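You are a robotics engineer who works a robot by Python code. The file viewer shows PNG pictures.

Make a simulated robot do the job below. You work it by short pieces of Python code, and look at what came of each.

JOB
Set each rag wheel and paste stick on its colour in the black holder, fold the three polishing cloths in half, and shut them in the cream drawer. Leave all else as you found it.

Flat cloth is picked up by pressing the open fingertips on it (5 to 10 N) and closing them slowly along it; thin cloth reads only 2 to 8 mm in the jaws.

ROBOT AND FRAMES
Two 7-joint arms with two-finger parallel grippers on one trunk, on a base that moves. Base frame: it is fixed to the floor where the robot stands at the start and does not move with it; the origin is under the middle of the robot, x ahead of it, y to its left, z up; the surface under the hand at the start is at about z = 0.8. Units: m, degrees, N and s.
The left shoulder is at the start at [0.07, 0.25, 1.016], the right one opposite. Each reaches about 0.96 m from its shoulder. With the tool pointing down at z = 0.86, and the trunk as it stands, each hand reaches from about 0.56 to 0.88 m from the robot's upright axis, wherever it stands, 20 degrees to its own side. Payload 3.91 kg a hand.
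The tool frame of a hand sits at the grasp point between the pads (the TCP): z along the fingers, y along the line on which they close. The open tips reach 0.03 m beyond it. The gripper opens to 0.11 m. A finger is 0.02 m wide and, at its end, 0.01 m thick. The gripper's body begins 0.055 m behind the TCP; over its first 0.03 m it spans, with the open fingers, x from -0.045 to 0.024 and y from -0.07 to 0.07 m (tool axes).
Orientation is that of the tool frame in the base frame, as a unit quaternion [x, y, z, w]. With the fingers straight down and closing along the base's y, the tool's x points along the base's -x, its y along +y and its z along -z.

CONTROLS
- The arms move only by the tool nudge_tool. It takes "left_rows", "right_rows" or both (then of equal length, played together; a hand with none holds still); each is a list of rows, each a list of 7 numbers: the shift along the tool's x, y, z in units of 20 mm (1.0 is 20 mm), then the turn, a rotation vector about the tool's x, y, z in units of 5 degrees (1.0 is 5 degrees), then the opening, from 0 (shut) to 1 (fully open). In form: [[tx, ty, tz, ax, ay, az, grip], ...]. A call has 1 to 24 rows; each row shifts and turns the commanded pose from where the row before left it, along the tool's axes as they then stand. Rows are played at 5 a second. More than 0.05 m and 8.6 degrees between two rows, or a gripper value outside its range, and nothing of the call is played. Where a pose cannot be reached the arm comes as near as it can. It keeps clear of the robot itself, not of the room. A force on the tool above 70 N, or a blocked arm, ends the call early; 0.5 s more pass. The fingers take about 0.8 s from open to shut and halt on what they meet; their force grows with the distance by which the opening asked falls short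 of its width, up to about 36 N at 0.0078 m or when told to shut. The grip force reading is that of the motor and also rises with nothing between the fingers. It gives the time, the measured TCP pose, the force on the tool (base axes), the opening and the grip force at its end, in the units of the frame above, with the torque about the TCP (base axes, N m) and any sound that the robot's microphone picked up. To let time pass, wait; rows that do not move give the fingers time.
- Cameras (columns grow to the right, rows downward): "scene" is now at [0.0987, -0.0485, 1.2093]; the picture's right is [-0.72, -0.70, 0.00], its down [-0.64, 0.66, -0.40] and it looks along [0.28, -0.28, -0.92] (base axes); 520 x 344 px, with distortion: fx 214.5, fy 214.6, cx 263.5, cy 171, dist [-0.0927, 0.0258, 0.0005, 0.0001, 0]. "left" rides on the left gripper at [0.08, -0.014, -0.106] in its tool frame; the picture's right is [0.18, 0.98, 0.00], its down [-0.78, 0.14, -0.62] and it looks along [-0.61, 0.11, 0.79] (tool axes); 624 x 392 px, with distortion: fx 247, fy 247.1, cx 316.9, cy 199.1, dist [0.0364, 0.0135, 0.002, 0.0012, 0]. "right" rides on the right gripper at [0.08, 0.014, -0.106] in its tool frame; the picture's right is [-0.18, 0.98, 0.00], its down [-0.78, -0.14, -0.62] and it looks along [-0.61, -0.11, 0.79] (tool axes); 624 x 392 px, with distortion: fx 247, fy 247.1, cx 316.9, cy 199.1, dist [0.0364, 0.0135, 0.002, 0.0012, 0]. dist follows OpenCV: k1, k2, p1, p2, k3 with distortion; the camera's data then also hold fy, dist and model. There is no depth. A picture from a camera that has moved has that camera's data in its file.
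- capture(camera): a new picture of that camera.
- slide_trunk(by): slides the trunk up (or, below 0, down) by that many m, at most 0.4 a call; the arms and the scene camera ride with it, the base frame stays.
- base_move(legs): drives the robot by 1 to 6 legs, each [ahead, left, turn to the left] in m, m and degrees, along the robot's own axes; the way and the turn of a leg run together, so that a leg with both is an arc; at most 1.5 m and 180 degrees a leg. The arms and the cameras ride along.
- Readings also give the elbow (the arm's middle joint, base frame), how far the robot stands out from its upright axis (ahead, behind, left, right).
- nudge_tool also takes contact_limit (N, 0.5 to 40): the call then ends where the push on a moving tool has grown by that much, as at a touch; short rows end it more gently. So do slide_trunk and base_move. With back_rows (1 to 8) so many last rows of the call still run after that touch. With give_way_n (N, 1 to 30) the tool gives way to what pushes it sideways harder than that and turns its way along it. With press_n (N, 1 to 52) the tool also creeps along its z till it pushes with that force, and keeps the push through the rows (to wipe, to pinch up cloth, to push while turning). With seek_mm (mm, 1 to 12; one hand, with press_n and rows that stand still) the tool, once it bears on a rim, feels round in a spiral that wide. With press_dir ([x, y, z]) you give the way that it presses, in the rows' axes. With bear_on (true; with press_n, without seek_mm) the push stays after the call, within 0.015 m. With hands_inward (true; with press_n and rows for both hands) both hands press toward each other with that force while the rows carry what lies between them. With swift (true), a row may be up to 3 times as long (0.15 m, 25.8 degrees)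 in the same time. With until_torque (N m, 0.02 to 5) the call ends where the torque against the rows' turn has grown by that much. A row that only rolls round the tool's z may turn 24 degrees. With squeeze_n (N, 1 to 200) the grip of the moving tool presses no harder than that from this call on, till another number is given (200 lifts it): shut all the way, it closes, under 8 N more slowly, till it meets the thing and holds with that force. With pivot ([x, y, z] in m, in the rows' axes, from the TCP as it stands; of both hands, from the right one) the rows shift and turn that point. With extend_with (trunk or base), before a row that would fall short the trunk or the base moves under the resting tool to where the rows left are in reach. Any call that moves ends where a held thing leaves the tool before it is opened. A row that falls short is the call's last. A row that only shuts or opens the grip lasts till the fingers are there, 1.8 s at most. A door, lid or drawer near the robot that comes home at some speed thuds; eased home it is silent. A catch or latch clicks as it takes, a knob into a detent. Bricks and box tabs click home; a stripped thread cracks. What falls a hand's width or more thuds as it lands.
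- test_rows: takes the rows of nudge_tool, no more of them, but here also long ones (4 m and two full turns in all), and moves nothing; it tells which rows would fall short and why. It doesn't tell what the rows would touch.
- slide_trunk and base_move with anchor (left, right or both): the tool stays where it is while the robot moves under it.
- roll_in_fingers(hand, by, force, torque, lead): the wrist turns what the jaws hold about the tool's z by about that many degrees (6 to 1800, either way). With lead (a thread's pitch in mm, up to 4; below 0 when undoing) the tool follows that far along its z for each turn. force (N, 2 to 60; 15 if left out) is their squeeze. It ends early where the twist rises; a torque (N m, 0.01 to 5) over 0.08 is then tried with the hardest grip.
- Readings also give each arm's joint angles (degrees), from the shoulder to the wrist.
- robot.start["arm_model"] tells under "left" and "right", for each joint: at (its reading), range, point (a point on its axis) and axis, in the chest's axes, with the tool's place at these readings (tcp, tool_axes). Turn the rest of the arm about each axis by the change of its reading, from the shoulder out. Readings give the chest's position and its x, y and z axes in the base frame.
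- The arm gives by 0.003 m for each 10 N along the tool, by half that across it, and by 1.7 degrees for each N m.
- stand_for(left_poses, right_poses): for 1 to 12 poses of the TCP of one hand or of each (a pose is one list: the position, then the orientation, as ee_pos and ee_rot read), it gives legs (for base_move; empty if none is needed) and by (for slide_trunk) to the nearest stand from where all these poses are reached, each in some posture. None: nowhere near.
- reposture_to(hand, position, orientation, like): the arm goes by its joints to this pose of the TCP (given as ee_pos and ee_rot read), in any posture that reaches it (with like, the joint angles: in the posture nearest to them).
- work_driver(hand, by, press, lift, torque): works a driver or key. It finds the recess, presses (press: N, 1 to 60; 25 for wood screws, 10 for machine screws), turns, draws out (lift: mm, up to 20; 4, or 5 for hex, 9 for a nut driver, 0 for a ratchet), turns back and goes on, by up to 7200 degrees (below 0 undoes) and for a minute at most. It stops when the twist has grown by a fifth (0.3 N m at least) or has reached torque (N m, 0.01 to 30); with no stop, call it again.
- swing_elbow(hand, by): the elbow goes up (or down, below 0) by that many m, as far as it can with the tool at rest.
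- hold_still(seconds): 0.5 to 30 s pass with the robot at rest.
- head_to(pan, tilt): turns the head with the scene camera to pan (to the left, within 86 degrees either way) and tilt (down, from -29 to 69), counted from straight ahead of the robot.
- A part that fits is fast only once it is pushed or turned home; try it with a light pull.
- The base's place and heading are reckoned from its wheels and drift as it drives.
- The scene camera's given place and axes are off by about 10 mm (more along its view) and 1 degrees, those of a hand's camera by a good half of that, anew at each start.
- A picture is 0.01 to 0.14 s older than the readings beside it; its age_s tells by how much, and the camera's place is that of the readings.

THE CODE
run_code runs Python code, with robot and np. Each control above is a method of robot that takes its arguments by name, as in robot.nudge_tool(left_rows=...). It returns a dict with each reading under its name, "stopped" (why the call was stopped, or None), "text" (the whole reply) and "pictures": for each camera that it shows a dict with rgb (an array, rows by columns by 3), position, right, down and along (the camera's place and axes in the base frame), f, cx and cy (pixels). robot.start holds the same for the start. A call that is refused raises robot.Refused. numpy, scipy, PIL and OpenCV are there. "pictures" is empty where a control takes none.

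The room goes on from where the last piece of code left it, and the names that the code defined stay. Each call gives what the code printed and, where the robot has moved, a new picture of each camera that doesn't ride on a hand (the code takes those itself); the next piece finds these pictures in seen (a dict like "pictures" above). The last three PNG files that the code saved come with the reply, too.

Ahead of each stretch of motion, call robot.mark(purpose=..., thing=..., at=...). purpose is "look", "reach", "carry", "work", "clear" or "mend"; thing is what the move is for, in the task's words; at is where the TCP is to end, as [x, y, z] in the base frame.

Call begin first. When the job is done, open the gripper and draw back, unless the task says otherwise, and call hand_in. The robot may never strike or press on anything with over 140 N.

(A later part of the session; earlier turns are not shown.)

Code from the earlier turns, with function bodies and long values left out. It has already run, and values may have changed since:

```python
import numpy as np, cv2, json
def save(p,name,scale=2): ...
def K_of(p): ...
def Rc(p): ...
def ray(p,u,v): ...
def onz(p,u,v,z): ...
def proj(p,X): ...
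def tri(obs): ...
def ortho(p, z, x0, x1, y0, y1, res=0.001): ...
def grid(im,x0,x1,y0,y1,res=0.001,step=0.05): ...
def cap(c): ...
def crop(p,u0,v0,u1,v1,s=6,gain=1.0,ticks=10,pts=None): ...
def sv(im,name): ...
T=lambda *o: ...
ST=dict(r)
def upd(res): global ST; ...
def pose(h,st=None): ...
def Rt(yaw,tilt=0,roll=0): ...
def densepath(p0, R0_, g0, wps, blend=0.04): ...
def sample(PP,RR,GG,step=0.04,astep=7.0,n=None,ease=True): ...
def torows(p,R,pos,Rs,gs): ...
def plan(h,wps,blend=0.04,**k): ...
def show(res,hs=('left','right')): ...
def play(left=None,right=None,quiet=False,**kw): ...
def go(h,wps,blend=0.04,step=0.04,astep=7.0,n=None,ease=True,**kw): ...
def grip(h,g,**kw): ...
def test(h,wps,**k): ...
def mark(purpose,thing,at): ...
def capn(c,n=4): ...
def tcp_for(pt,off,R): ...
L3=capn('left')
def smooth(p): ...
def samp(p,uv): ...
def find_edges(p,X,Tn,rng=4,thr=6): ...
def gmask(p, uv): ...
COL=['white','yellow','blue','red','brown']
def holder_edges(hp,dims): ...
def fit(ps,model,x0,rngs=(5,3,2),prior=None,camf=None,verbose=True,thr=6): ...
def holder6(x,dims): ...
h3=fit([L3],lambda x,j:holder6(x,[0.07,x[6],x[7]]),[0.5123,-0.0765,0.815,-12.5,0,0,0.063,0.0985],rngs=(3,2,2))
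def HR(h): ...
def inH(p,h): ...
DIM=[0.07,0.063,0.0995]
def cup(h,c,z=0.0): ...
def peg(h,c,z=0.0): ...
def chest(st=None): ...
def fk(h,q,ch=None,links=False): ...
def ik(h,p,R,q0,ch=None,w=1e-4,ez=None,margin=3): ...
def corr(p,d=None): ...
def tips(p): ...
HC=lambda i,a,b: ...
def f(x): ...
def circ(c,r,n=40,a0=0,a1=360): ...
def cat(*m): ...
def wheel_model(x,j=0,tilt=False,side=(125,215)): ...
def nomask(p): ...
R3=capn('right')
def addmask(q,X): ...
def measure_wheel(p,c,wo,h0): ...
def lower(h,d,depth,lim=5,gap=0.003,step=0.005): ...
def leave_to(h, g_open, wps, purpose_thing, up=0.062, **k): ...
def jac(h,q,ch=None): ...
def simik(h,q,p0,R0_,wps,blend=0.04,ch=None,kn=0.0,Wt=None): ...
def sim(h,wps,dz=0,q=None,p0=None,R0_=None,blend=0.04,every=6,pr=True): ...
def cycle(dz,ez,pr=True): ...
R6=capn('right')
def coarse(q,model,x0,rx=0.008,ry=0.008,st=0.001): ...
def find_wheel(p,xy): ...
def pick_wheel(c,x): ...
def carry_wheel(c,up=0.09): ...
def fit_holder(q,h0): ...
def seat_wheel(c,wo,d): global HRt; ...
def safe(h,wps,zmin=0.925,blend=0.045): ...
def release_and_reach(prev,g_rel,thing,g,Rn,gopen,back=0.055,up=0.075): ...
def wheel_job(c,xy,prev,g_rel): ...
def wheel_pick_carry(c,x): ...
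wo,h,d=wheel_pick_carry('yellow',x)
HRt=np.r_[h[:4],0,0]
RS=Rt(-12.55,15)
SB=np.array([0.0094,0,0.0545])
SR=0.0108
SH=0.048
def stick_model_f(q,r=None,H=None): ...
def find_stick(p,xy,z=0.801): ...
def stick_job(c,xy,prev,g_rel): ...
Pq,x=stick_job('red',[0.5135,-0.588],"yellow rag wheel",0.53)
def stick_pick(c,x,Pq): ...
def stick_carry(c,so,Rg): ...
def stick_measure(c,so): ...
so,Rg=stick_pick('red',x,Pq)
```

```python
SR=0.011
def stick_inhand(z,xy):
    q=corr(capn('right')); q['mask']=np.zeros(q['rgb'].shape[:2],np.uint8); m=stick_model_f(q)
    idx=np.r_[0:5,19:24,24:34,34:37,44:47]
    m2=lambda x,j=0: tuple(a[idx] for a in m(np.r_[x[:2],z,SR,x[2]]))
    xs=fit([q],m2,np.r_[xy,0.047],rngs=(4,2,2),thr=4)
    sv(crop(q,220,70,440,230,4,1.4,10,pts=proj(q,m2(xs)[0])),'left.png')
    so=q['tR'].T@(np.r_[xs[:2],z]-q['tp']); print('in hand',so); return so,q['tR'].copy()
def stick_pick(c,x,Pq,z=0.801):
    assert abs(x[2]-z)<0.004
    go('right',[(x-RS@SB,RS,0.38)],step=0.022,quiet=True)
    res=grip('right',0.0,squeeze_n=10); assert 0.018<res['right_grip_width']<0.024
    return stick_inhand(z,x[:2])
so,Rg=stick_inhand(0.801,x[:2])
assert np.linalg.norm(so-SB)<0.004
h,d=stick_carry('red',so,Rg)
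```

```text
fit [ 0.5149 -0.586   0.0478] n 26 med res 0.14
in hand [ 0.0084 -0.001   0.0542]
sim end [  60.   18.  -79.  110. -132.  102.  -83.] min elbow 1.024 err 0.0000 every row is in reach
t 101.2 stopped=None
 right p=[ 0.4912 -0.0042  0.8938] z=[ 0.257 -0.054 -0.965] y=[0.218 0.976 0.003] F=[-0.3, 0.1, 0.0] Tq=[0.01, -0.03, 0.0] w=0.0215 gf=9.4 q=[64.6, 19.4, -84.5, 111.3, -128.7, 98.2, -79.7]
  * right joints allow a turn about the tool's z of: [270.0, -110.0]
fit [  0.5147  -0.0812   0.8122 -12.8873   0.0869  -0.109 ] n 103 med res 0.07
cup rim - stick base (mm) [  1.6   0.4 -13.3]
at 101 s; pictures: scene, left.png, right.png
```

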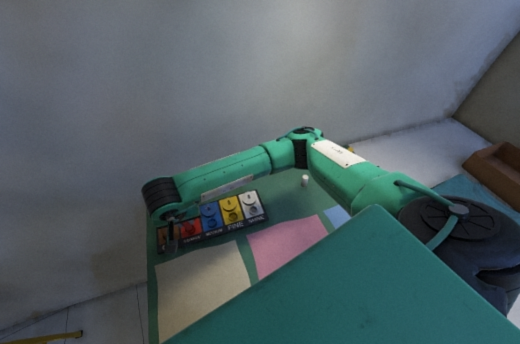

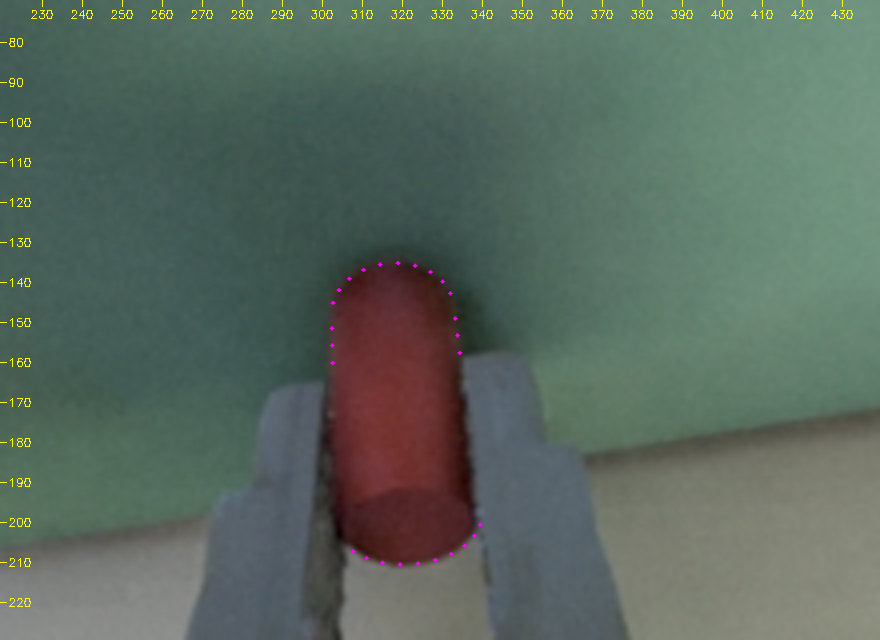

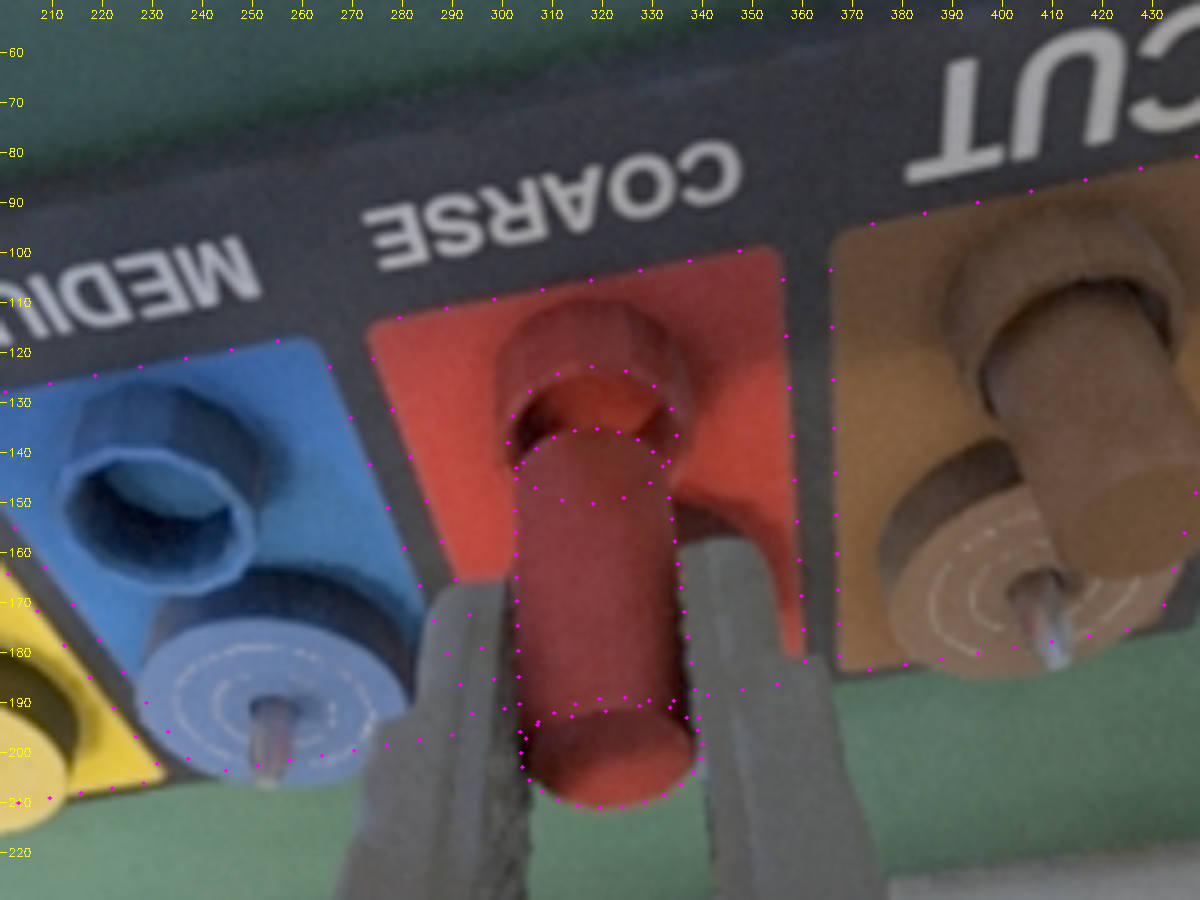

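```python
HRt=np.r_[h[:4],0,0]
rem=lower('right',d,0.0135,lim=4)
sv(crop(capn('right'),220,70,440,230,4,1.4,10),'scene.png')
qq=corr(R6); bs=find_stick(R6,onz(qq,164,129,0.802)[:2],0.802); print(bs)
p,R=pose('right'); g=np.r_[bs[:2],0.801]-RS@SB; t=cup(HRt,'blue')-RS@SB
q=sim('right',[(p+[0,0,0.07],R),(g+[-0.01,0.015,0.085],RS),(g,)],every=12)
q=sim('right',[(g+[-0.01,0,0.085],RS),(t+[0,-0.012,0.075],),(t,)],0,q,g,RS,every=12)
```

```text
t 102.8 stopped=stopped in row 5 (right hand): the force on the tool changed by as much as was asked; the commanded pose now lies on the row's line, as far along as the tool got
 right p=[ 0.4928 -0.0039  0.8794] z=[ 0.257 -0.056 -0.965] y=[0.218 0.976 0.001] F=[0.3, -0.2, 0.3] Tq=[0.0, -0.06, -0.01] w=0.0215 gf=9.3 q=[63.8, 19.4, -85.6, 110.2, -130.0, 96.7, -79.9]
  * right joints allow a turn about the tool's z of: [270.0, -110.0]
  * stopped in row 5 (right hand): the force on the tool changed by as much as was asked; the commanded pose now lies on the row's line, as far along as the tool got
left to go (mm) [ -0.    0.1 -12.4]
fit [ 0.3123 -0.6463  0.8007] n 55 med res 0.12
[ 0.3123 -0.6463  0.8007]
    [  64.   19.  -85.  111. -129.   97.  -80.] [ 0.4182 -0.3612  1.0508] 0.0
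    [  68.   26.  -80.  120. -123.  102.  -79.] [ 0.414  -0.4036  1.0796] 0.0
    [  66.   41.  -79.  131. -122.  100.  -83.] [ 0.3605 -0.4944  1.0907] 0.0
    [  64.   58.  -78.  138. -122.   93.  -90.] [ 0.2763 -0.5772  1.1192] 0.0
    [  61.   78.  -77.  142. -121.   82. -101.] [ 0.1658 -0.6333  1.1691] 0.0
    [  59.   96.  -79.  140. -118.   68. -116.] [ 0.0564 -0.6467  1.2303] 0.0
    [  57.  109.  -82.  134. -111.   55. -134.] [-0.0216 -0.631   1.2797] 0.0
    [  57.  117.  -85.  124.  -99.   47. -154.] [-0.0637 -0.6124  1.3078] 0.0
    [  55.  111.  -94.  114. -100.   37. -160.] [-0.0338 -0.6263  1.2883] 0.0
end [  55.  110.  -96.  112. -101.   35. -159.] [-0.0244 -0.6299  1.282 ] min elbow z 1.051 max err 0.0000
    [  55.  111.  -95.  113. -100.   36. -160.] [-0.0292 -0.6281  1.2852] 0.0
    [  57.  117.  -86.  122.  -97.   46. -158.] [-0.0648 -0.6118  1.3084] 0.0
    [  57.  110.  -82.  132. -109.   54. -138.] [-0.027  -0.6288  1.2845] 0.0
    [  58.   98.  -79.  138. -116.   65. -120.] [ 0.0439 -0.6457  1.2385] 0.0
    [  60.   81.  -77.  140. -121.   79. -105.] [ 0.1468 -0.6384  1.1781] 0.0
    [  62.   62.  -77.  138. -122.   91.  -93.] [ 0.2564 -0.5902  1.1245] 0.0
    [  65.   44.  -78.  131. -123.   98.  -86.] [ 0.3444 -0.5123  1.0915] 0.0
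    [  64.   31.  -81.  121. -127.   99.  -82.] [ 0.3905 -0.4362  1.0648] 0.0
end [  61.   30.  -85.  118. -132.   95.  -83.] [ 0.3839 -0.4288  1.0433] min elbow z 1.043 max err 0.0000
at 103 s; pictures: scene, scene.png, left.png
```

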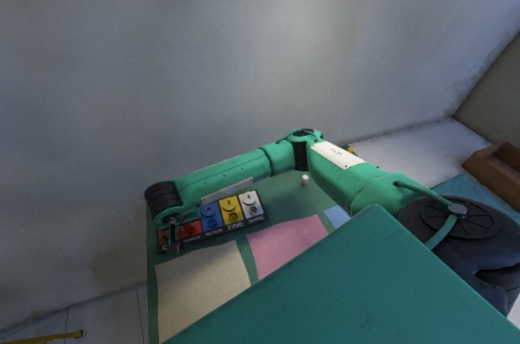

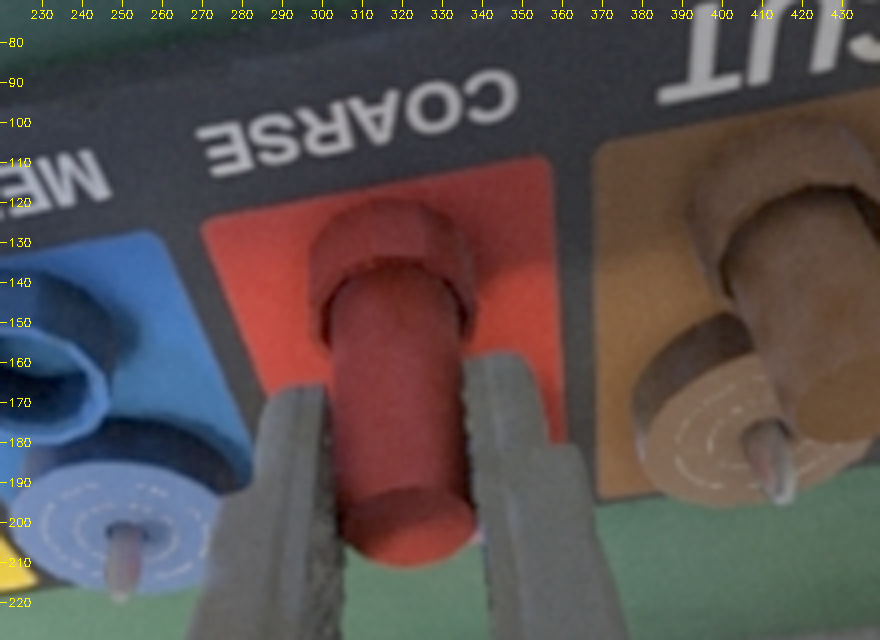

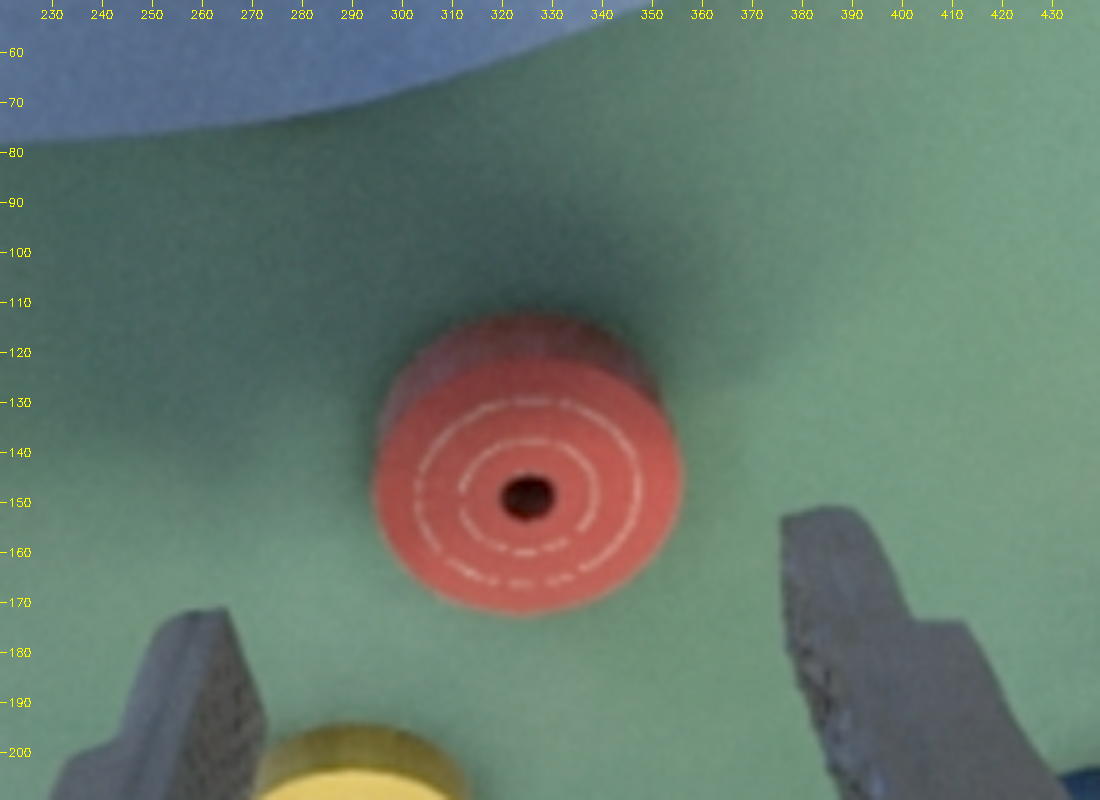

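```python
P_=capn('right',8); q=corr(P_)
h,d=stick_measure('red',so)
xs=q['tp']+q['tR']@so
sv(crop(P_,285,110,355,180,14,1.6,5),'left.png')
sv(crop(P_,285,110,355,180,14,1.6,5,pts=proj(q,np.r_[circ(xs,SR,36)[0],circ(cup(h,'red',0.014),0.0128,12)[0]])),'scene.png')
```

```text
fit [  0.5148  -0.0813   0.8123 -12.8691   0.0364  -0.0811] n 98 med res 0.06
cup rim - stick base (mm) [-0.3 -0.1  1.4]
at 103 s; pictures: right.png, left.png, scene.png
```

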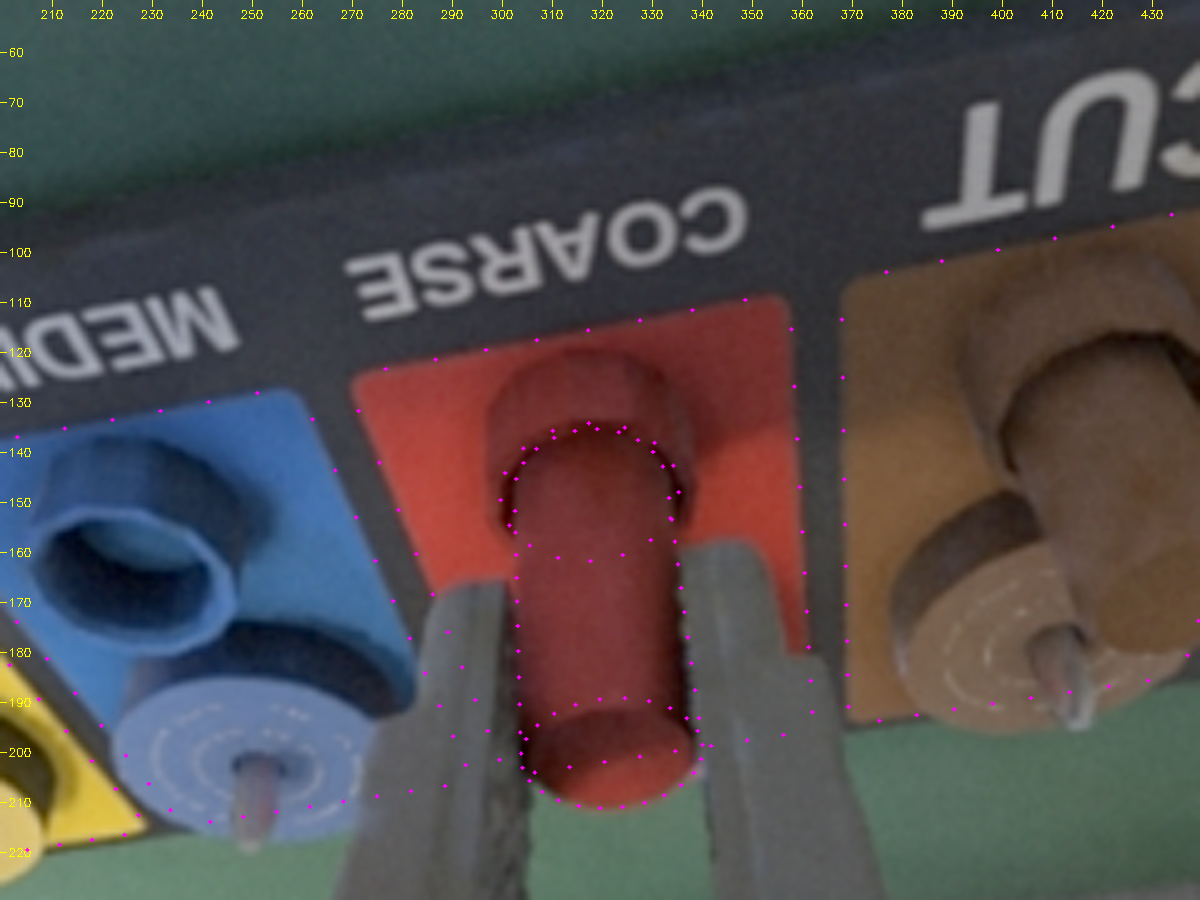

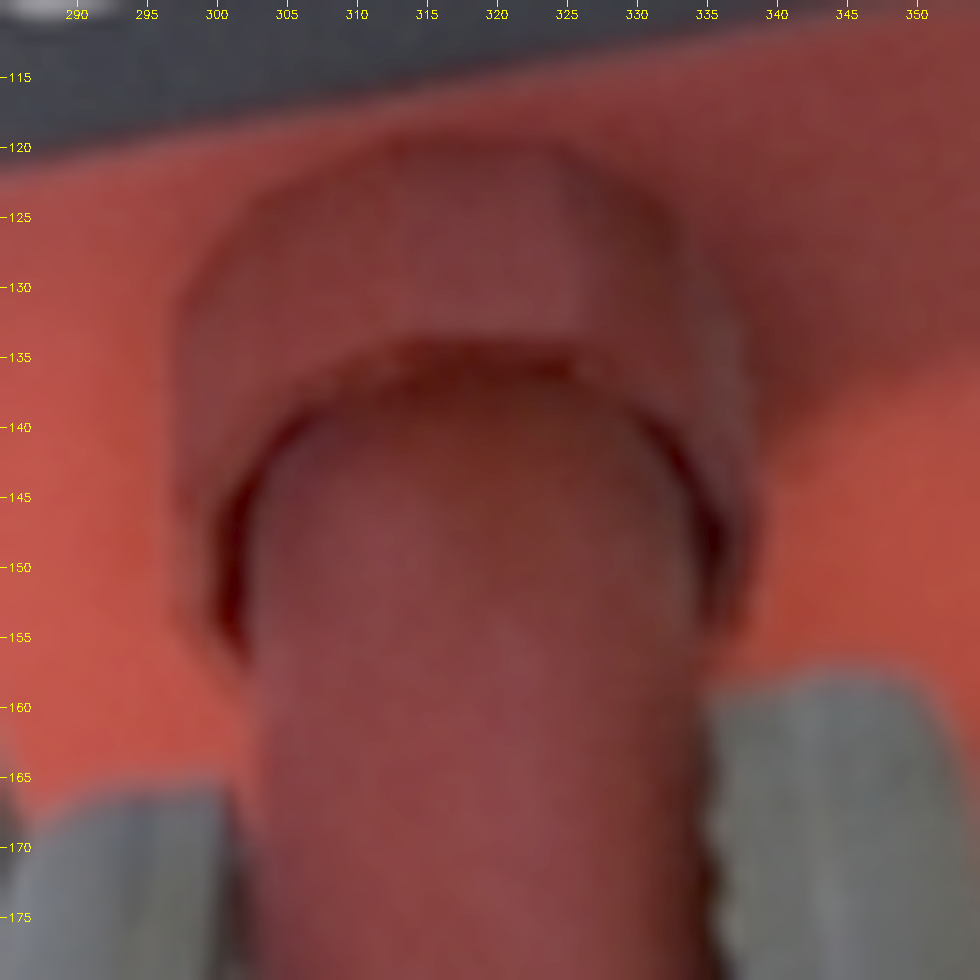

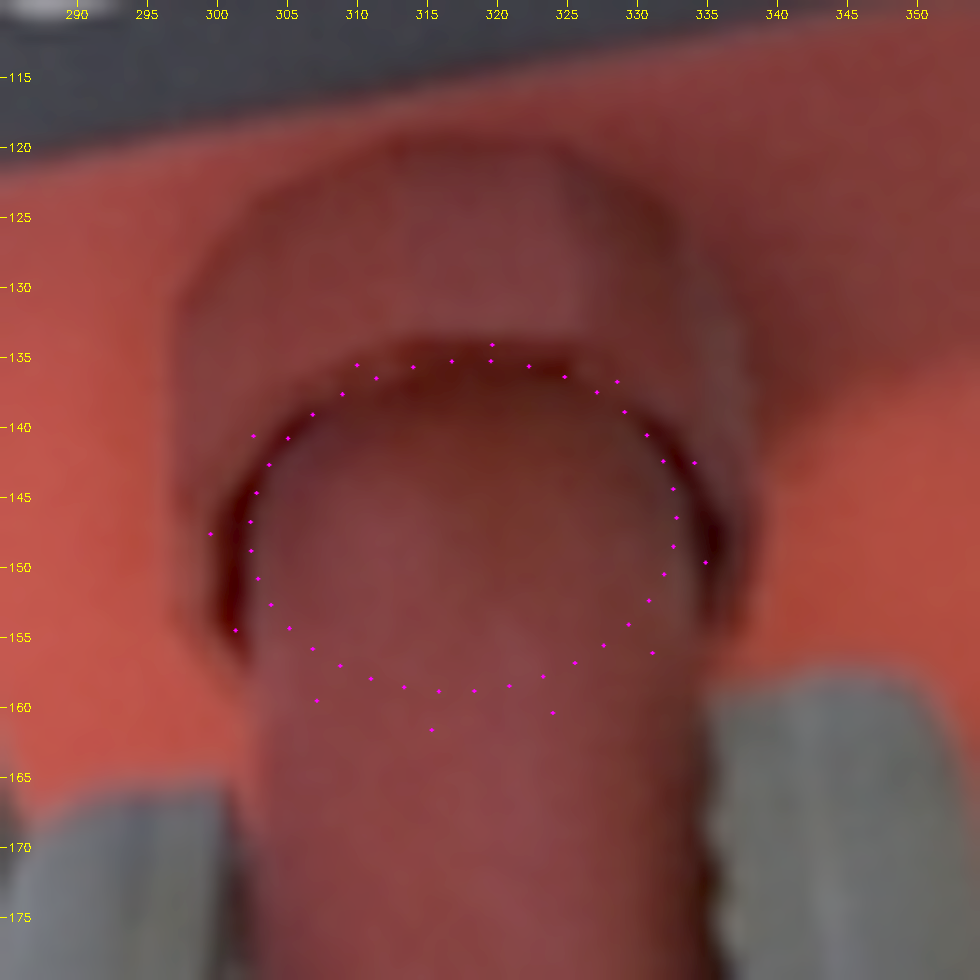

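```python
U=np.array([np.cos(np.radians(-12.55)),np.sin(np.radians(-12.55)),0]); V=np.array([-U[1],U[0],0])
p,R=pose('right')
a=p-0.0016*U+[0,0,0.0005]
res=go('right',[(a,R),(a-[0,0,0.0135],)],blend=0.0005,step=0.003,ease=False,contact_limit=4)
print((pose('right')[0]-p)*1000)
sv(crop(capn('right'),270,100,370,220,8,1.5,10),'scene.png')
```

```text
t 103.8 stopped=stopped in row 3 (right hand): the force on the tool changed by as much as was asked; the commanded pose now lies on the row's line, as far along as the tool got
 right p=[ 0.4913 -0.0032  0.8799] z=[ 0.257 -0.056 -0.965] y=[0.218 0.976 0.001] F=[-0.4, 0.2, -0.2] Tq=[0.0, -0.04, -0.01] w=0.0215 gf=9.3 q=[63.9, 19.4, -85.7, 110.3, -129.9, 96.8, -79.8]
  * right joints allow a turn about the tool's z of: [270.0, -110.0]
  * stopped in row 3 (right hand): the force on the tool changed by as much as was asked; the commanded pose now lies on the row's line, as far along as the tool got
[-1.5  0.7  0.5]
at 104 s; pictures: scene, scene.png
```

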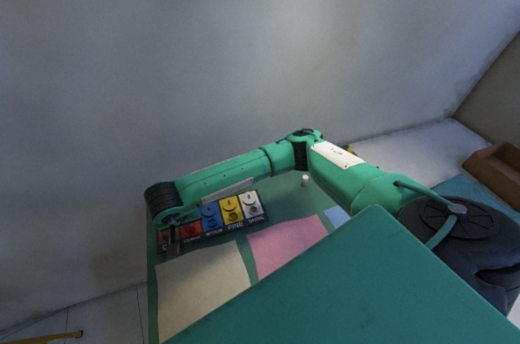

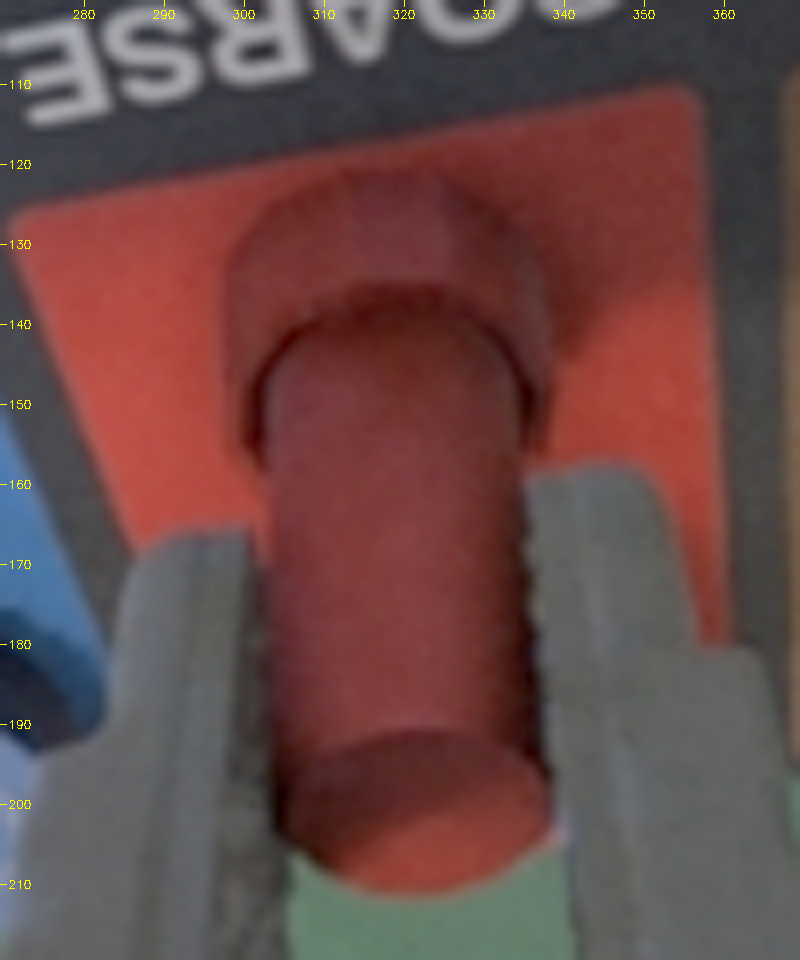

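```python
p,R=pose('right')
mark("mend","red paste stick",p-0.002*U-[0,0,0.013])
res=go('right',[(p+[0,0,0.003],R),(p+[0,0,0.003]-0.002*U,)],blend=0.0005,step=0.003,ease=False,n=2)
P_=capn('right',8); q=corr(P_)
h,d=stick_measure('red',so); xs=q['tp']+q['tR']@so
sv(crop(P_,285,110,355,180,14,1.6,5,pts=proj(q,np.r_[circ(xs,SR,36)[0],circ(cup(h,'red',0.014),0.0128,12)[0]])),'scene.png')
```

```text
t 104.7 stopped=None
 right p=[ 0.4889 -0.0029  0.8822] z=[ 0.257 -0.056 -0.965] y=[0.218 0.976 0.001] F=[-0.5, 0.4, -0.3] Tq=[-0.01, -0.05, -0.01] w=0.0215 gf=8.9 q=[64.0, 19.3, -85.6, 110.8, -129.7, 97.2, -79.3]
  * right joints allow a turn about the tool's z of: [270.0, -110.0]
fit [  0.5147  -0.0813   0.8124 -12.8737   0.0292  -0.101 ] n 97 med res 0.06
cup rim - stick base (mm) [ 3.9 -1.  -1.7]
at 105 s; pictures: scene, right.png, scene.png
```

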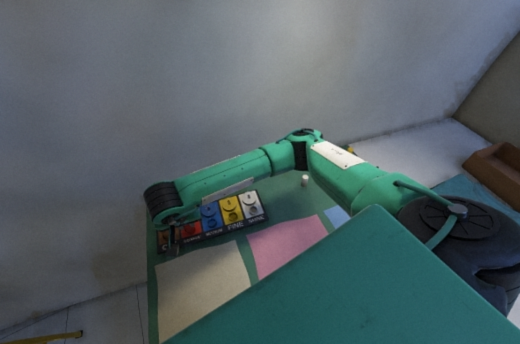

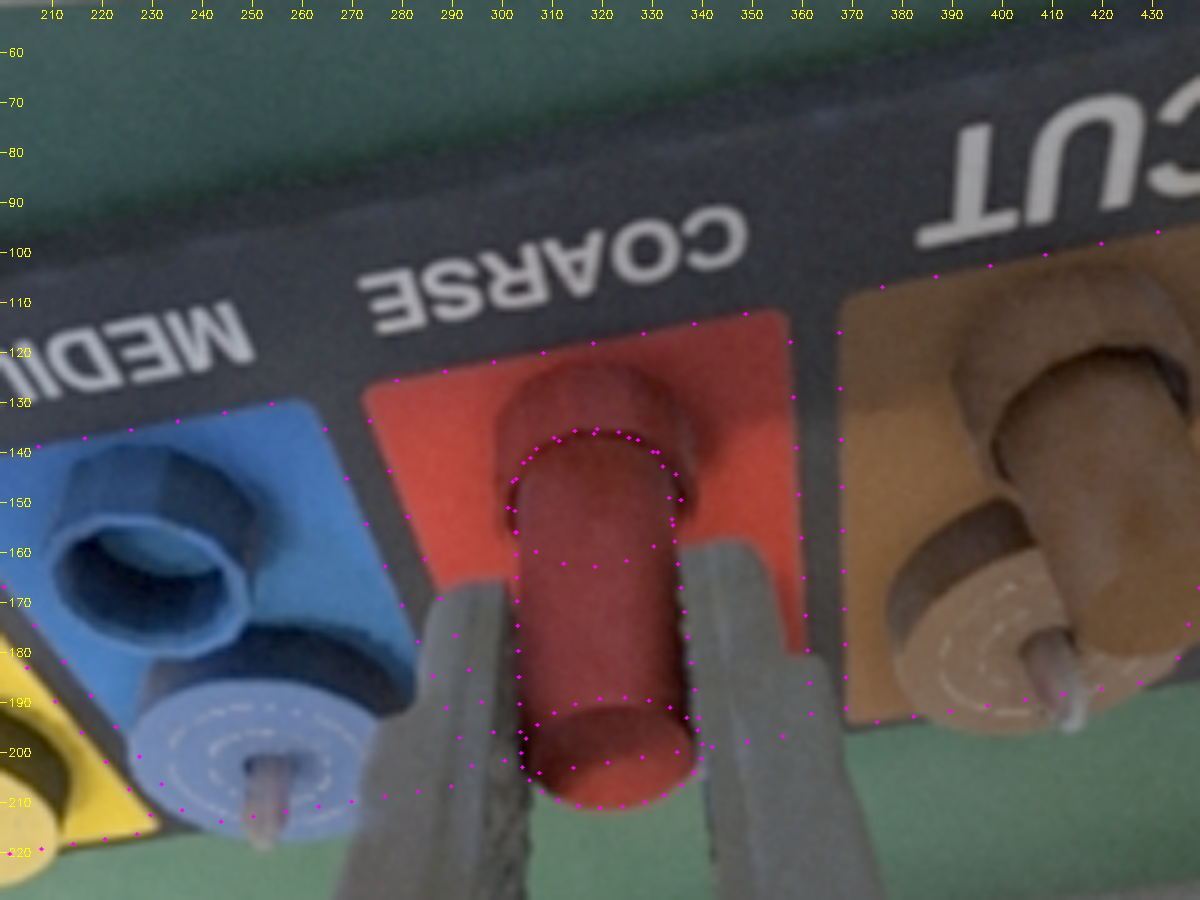

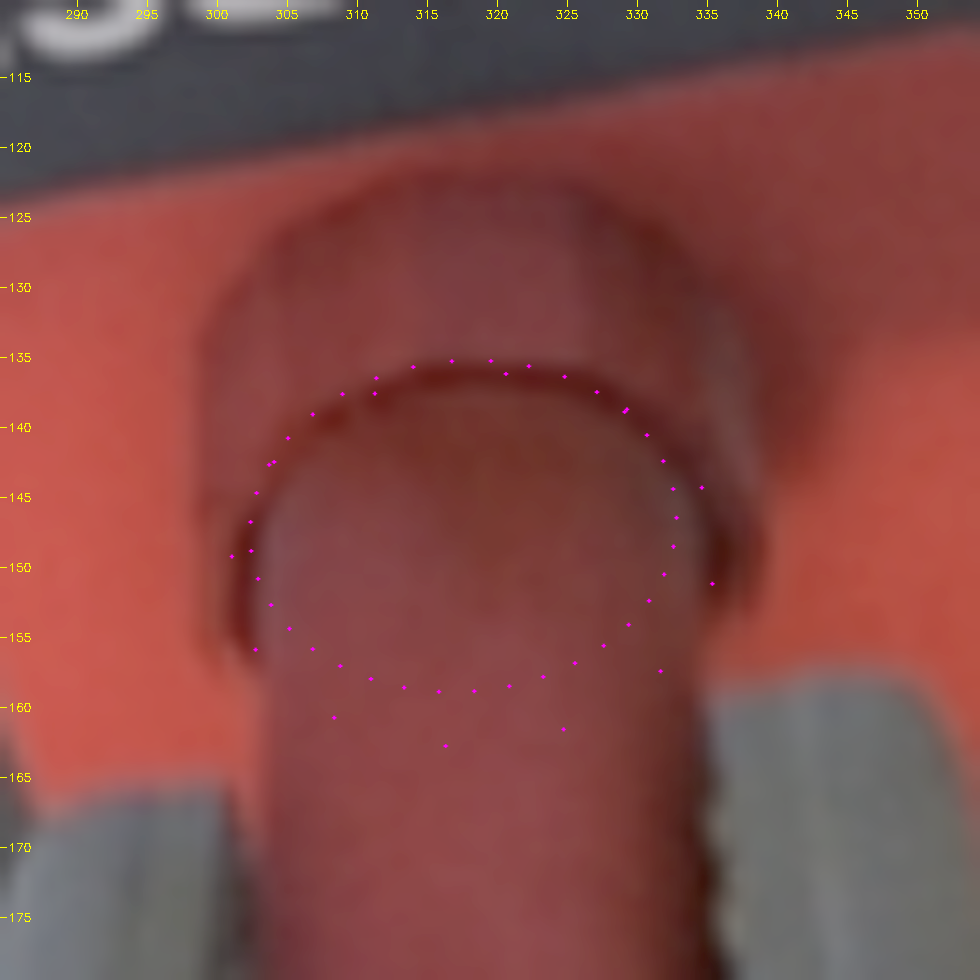

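```python
p,R=pose('right')
a=p+0.0017*U
res=go('right',[(a,R),(a-[0,0,0.0158],)],blend=0.0005,step=0.002,ease=False,contact_limit=4)
print((pose('right')[0]-p)*1000)
sv(crop(capn('right'),270,100,370,220,8,1.5,10),'scene.png')
```

```text
t 106.2 stopped=stopped in row 5 (right hand): the force on the tool changed by as much as was asked; the commanded pose now lies on the row's line, as far along as the tool got
 right p=[ 0.4913 -0.0033  0.8789] z=[ 0.257 -0.056 -0.965] y=[0.218 0.976 0.001] F=[0.4, -0.6, -0.5] Tq=[-0.03, -0.12, 0.0] w=0.0215 gf=9.4 q=[63.9, 19.3, -85.9, 110.3, -130.0, 96.7, -79.6]
  * right joints allow a turn about the tool's z of: [270.0, -110.0]
  * stopped in row 5 (right hand): the force on the tool changed by as much as was asked; the commanded pose now lies on the row's line, as far along as the tool got
[ 2.4 -0.4 -3.3]
at 106 s; pictures: scene, scene.png
```

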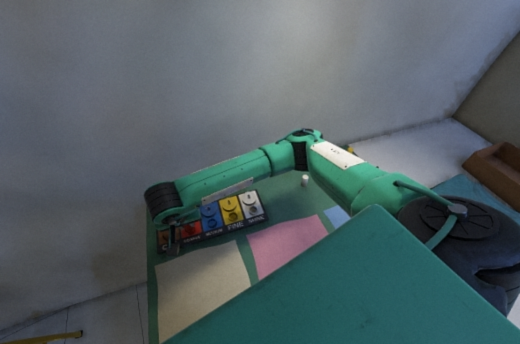

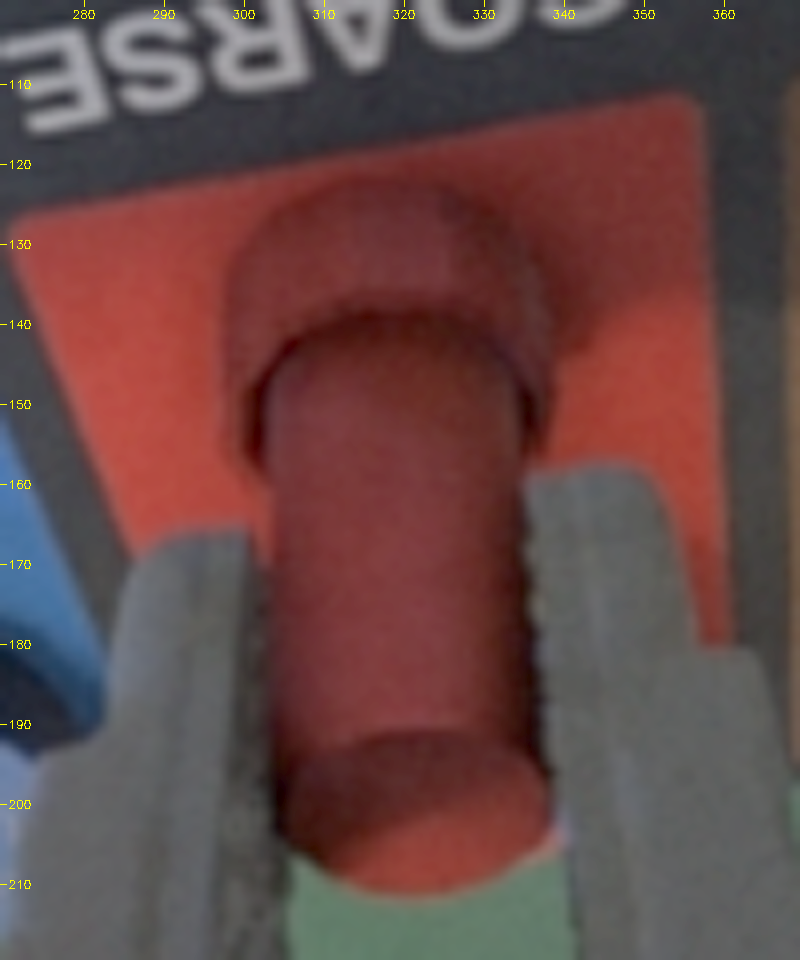

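```python
P_=capn('right',8); q=corr(P_); h,d=stick_measure('red',so)
pts=np.r_[circ(cup(h,'blue',0.014),0.0128,24)[0],circ(cup(h,'blue',0.014),0.0153,24)[0],circ(cup(h,'blue',0.0),0.0153,24)[0]]
sv(crop(P_,195,130,265,190,14,1.6,5,pts=proj(q,pts)),'left.png')
q3=corr(R3); h3r=fit_holder(addmask(q3,wheel_model(q3['tp']+q3['tR']@np.array([0,0,0.021]))[0]),np.r_[0.5096,-0.0724,0.8111,-11.84,0,0])
pts=np.r_[circ(cup(h3r,'white',0.014),0.0128,24)[0],circ(cup(h3r,'white',0.014),0.0153,24)[0]]
sv(crop(R3,270,35,345,110,13,1.4,5,pts=proj(q3,pts)),'scene.png')
pts=np.r_[circ(cup(h3,'blue',0.014),0.0128,24)[0],circ(cup(h3,'blue',0.014),0.0153,24)[0],circ(cup(h3,'red',0.014),0.0128,24)[0],circ(cup(h3,'red',0.014),0.0153,24)[0]]
sv(crop(L3,75,40,265,135,7,1.4,10,pts=proj(L3,pts)),'right.png')
```

```text
fit [  0.5147  -0.0814   0.8122 -12.8619   0.0708  -0.0822] n 96 med res 0.07
cup rim - stick base (mm) [ 1.2 -0.7  1.9]
fit [  0.5096  -0.0724   0.8111 -11.8424   0.0507  -0.2769] n 84 med res 0.06
at 106 s; pictures: left.png, scene.png, right.png
```

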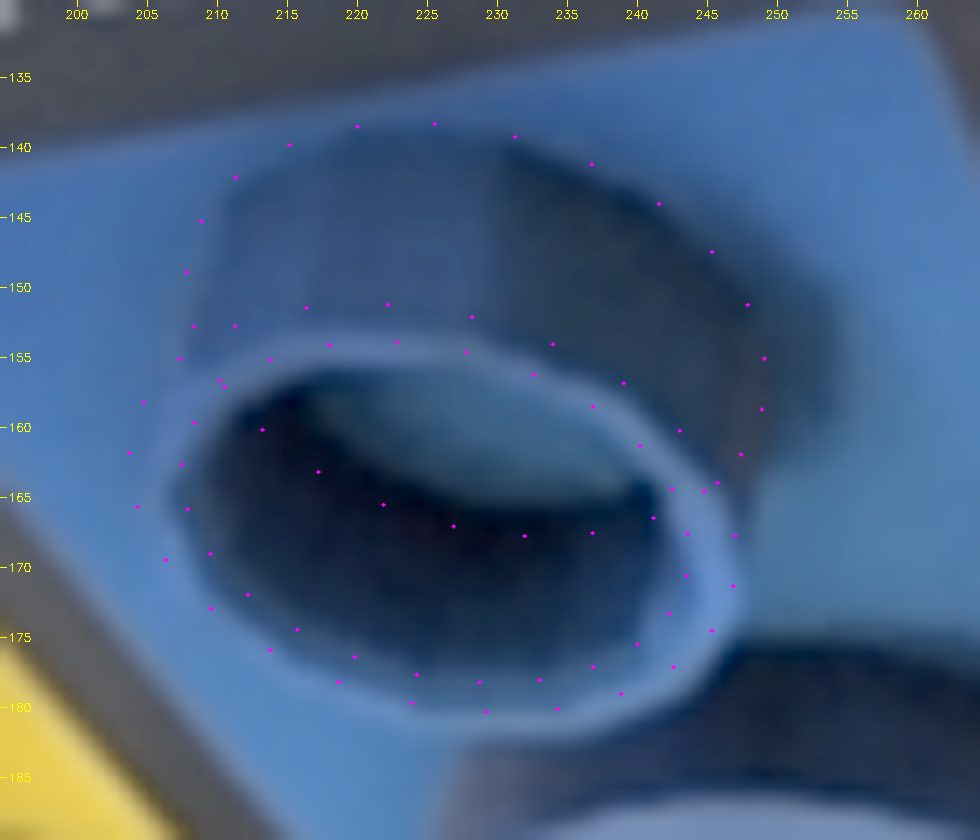

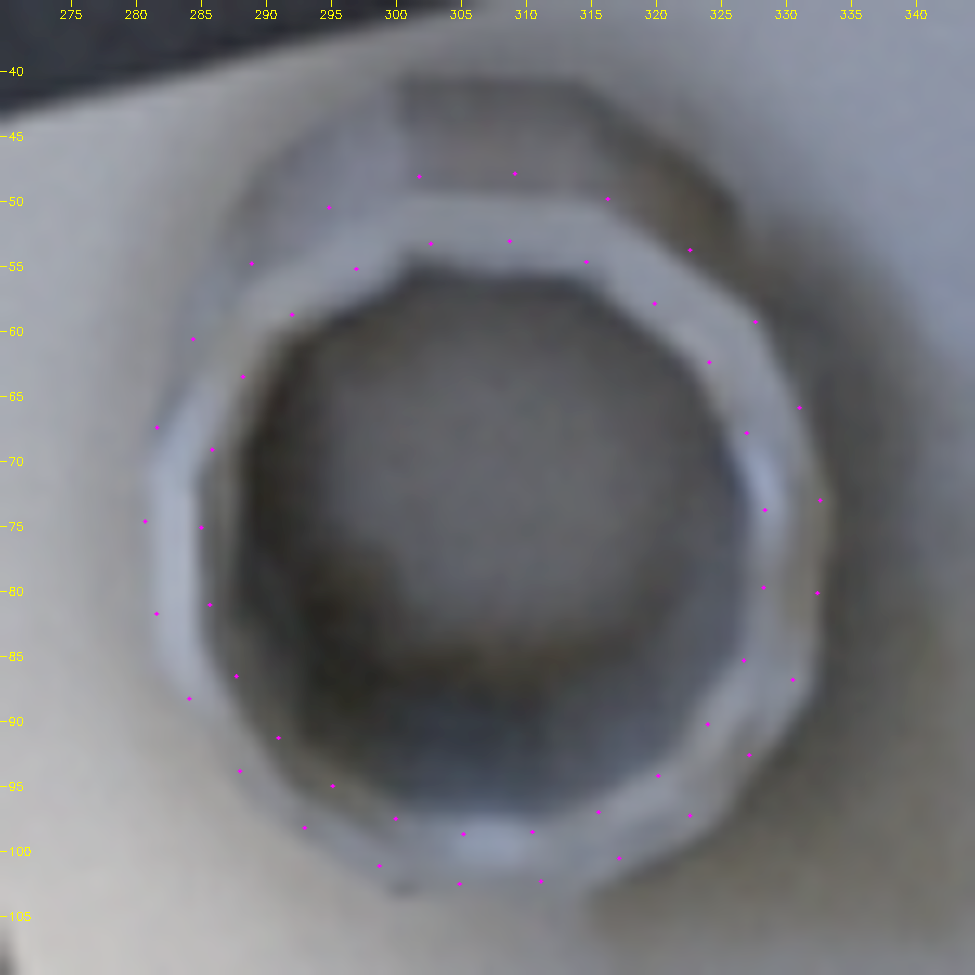

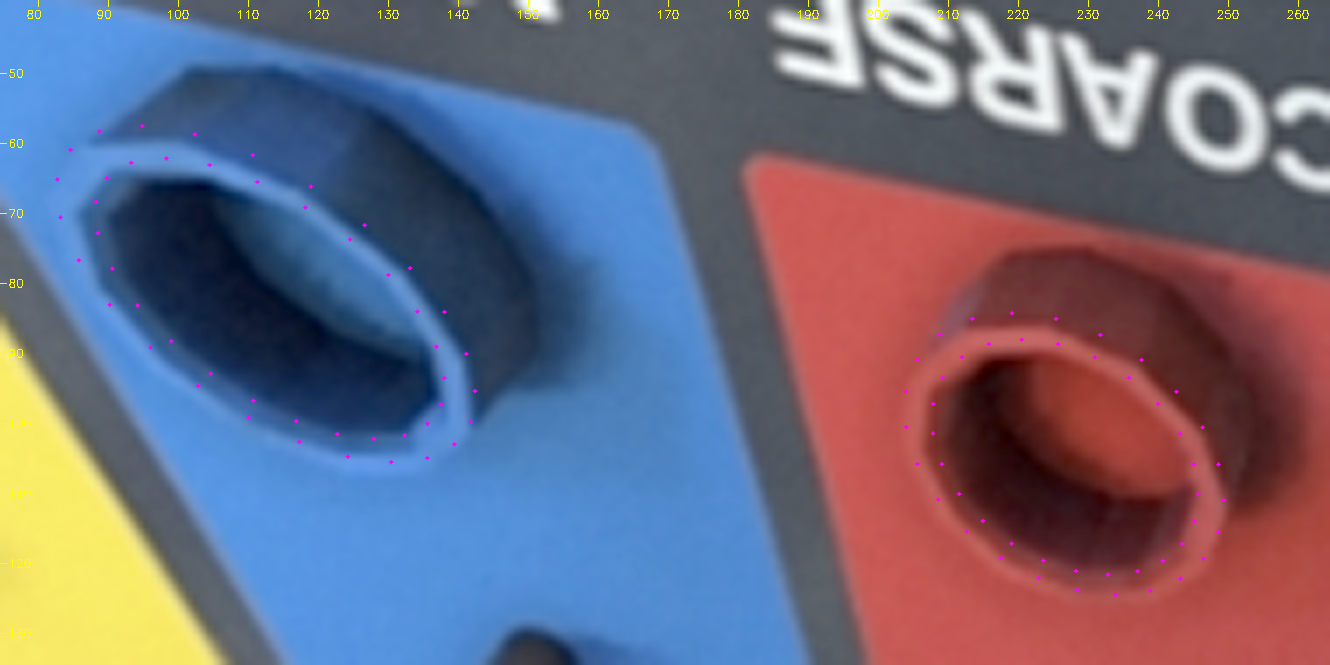

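```python
def cup(h,c,z=0.0): return h[:3]+HR(h)@[-0.0322,(COL.index(c)-2)*0.07,z]
p,R=pose('right')
a=p+0.0028*U-0.0002*V+[0,0,0.0012]
res=go('right',[(a,R),(a-[0,0,0.0175],)],blend=0.0005,step=0.0025,ease=False,contact_limit=5)
print((pose('right')[0]-p)*1000)
P_=capn('right'); sv(crop(P_,270,100,370,220,8,1.5,10),'scene.png')
h,d=stick_measure('red',so)
```

```text
t 108.8 stopped=stopped in row 9 (right hand): the force on the tool changed by as much as was asked; the commanded pose now lies on the row's line, as far along as the tool got
 right p=[ 0.4933 -0.0038  0.8664] z=[ 0.255 -0.054 -0.965] y=[0.218 0.976 0.003] F=[-0.4, 0.3, -0.1] Tq=[-0.01, -0.04, -0.01] w=0.0215 gf=9.2 q=[63.2, 19.4, -86.7, 109.2, -130.9, 95.3, -80.0]
  * right joints allow a turn about the tool's z of: [280.0, -110.0]
  * stopped in row 9 (right hand): the force on the tool changed by as much as was asked; the commanded pose now lies on the row's line, as far along as the tool got
[  2.   -0.5 -12.5]
fit [  0.5146  -0.0812   0.8124 -12.8697   0.0891  -0.0952] n 91 med res 0.07
cup rim - stick base (mm) [-0.5 -0.1 14.4]
at 109 s; pictures: scene, scene.png, right.png
```

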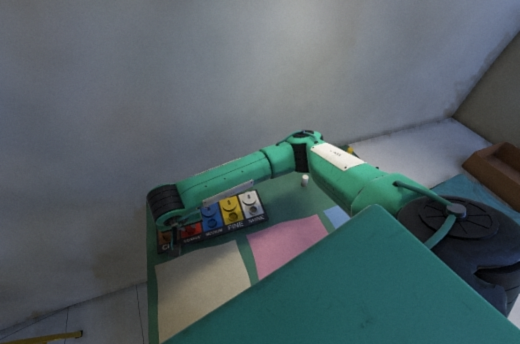

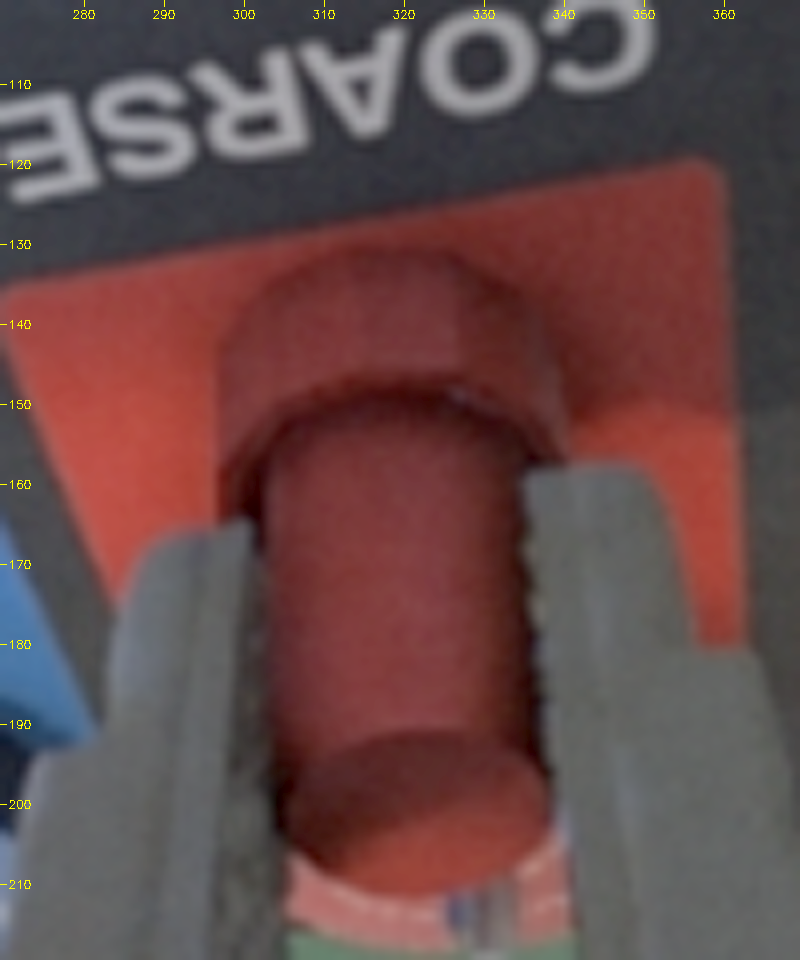

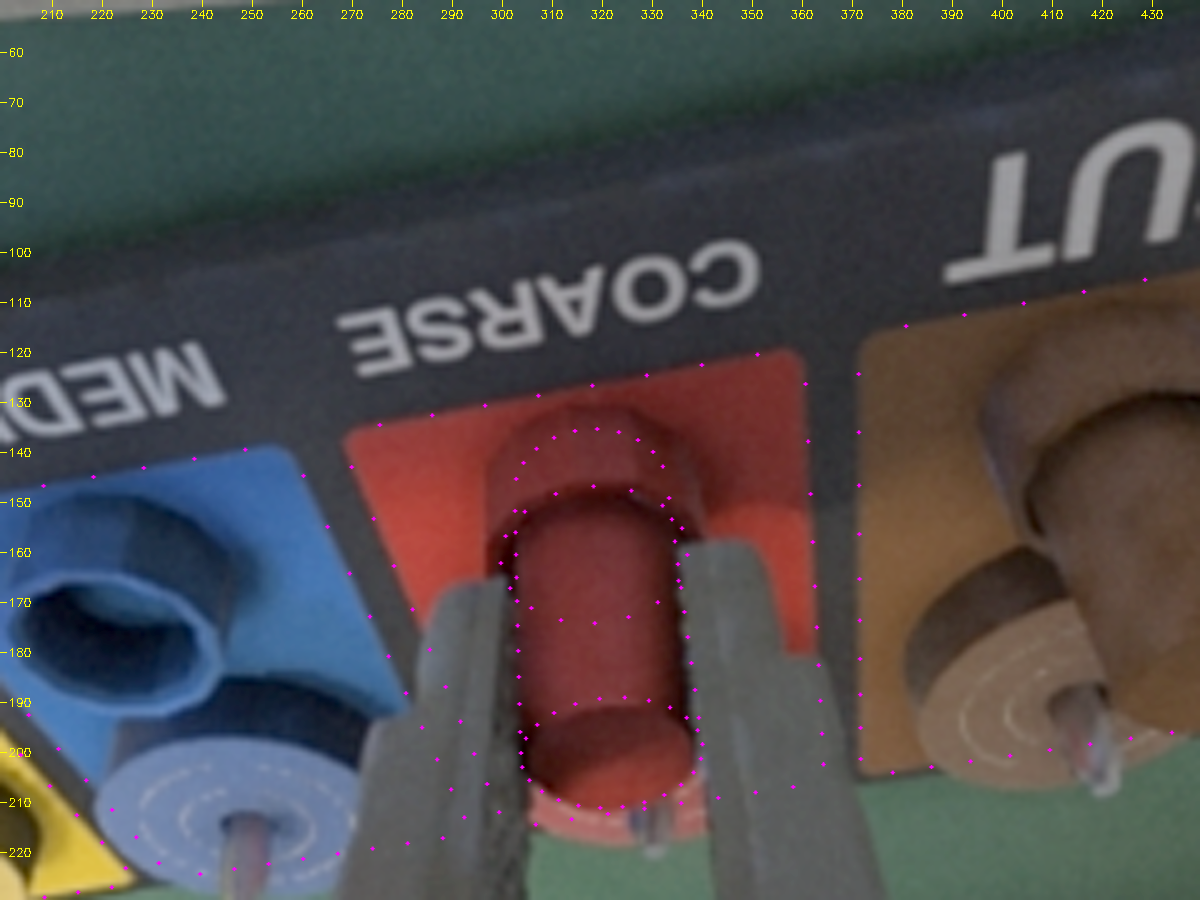

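```python
Pq,x=stick_job('blue',[0.3123,-0.6463],"red paste stick",0.35)
sv(crop(Pq,0,0,624,392,2,1.2,20),'right.png'); print(ST['right_elbow'])
```

```text
sim end [  57.  116.  -91.  117.  -96.   41. -163.] min elbow 1.047 err 0.0000 every row is in reach
t 114.9 stopped=None
 right p=[ 0.2916 -0.6403  0.9107] z=[ 0.253 -0.058 -0.966] y=[ 0.221  0.975 -0.001] F=[-0.5, 0.3, 0.2] Tq=[-0.02, -0.06, -0.01] w=0.0503 gf=0.0 q=[58.5, 116.6, -91.9, 117.8, -97.2, 42.3, -162.2]
  * right joints allow a turn about the tool's z of: [340.0, -10.0]
fit [ 0.3073 -0.6453  0.7995] n 55 med res 0.1
[-0.0681, -0.617, 1.2979]
at 115 s; pictures: scene, left.png, right.png
```

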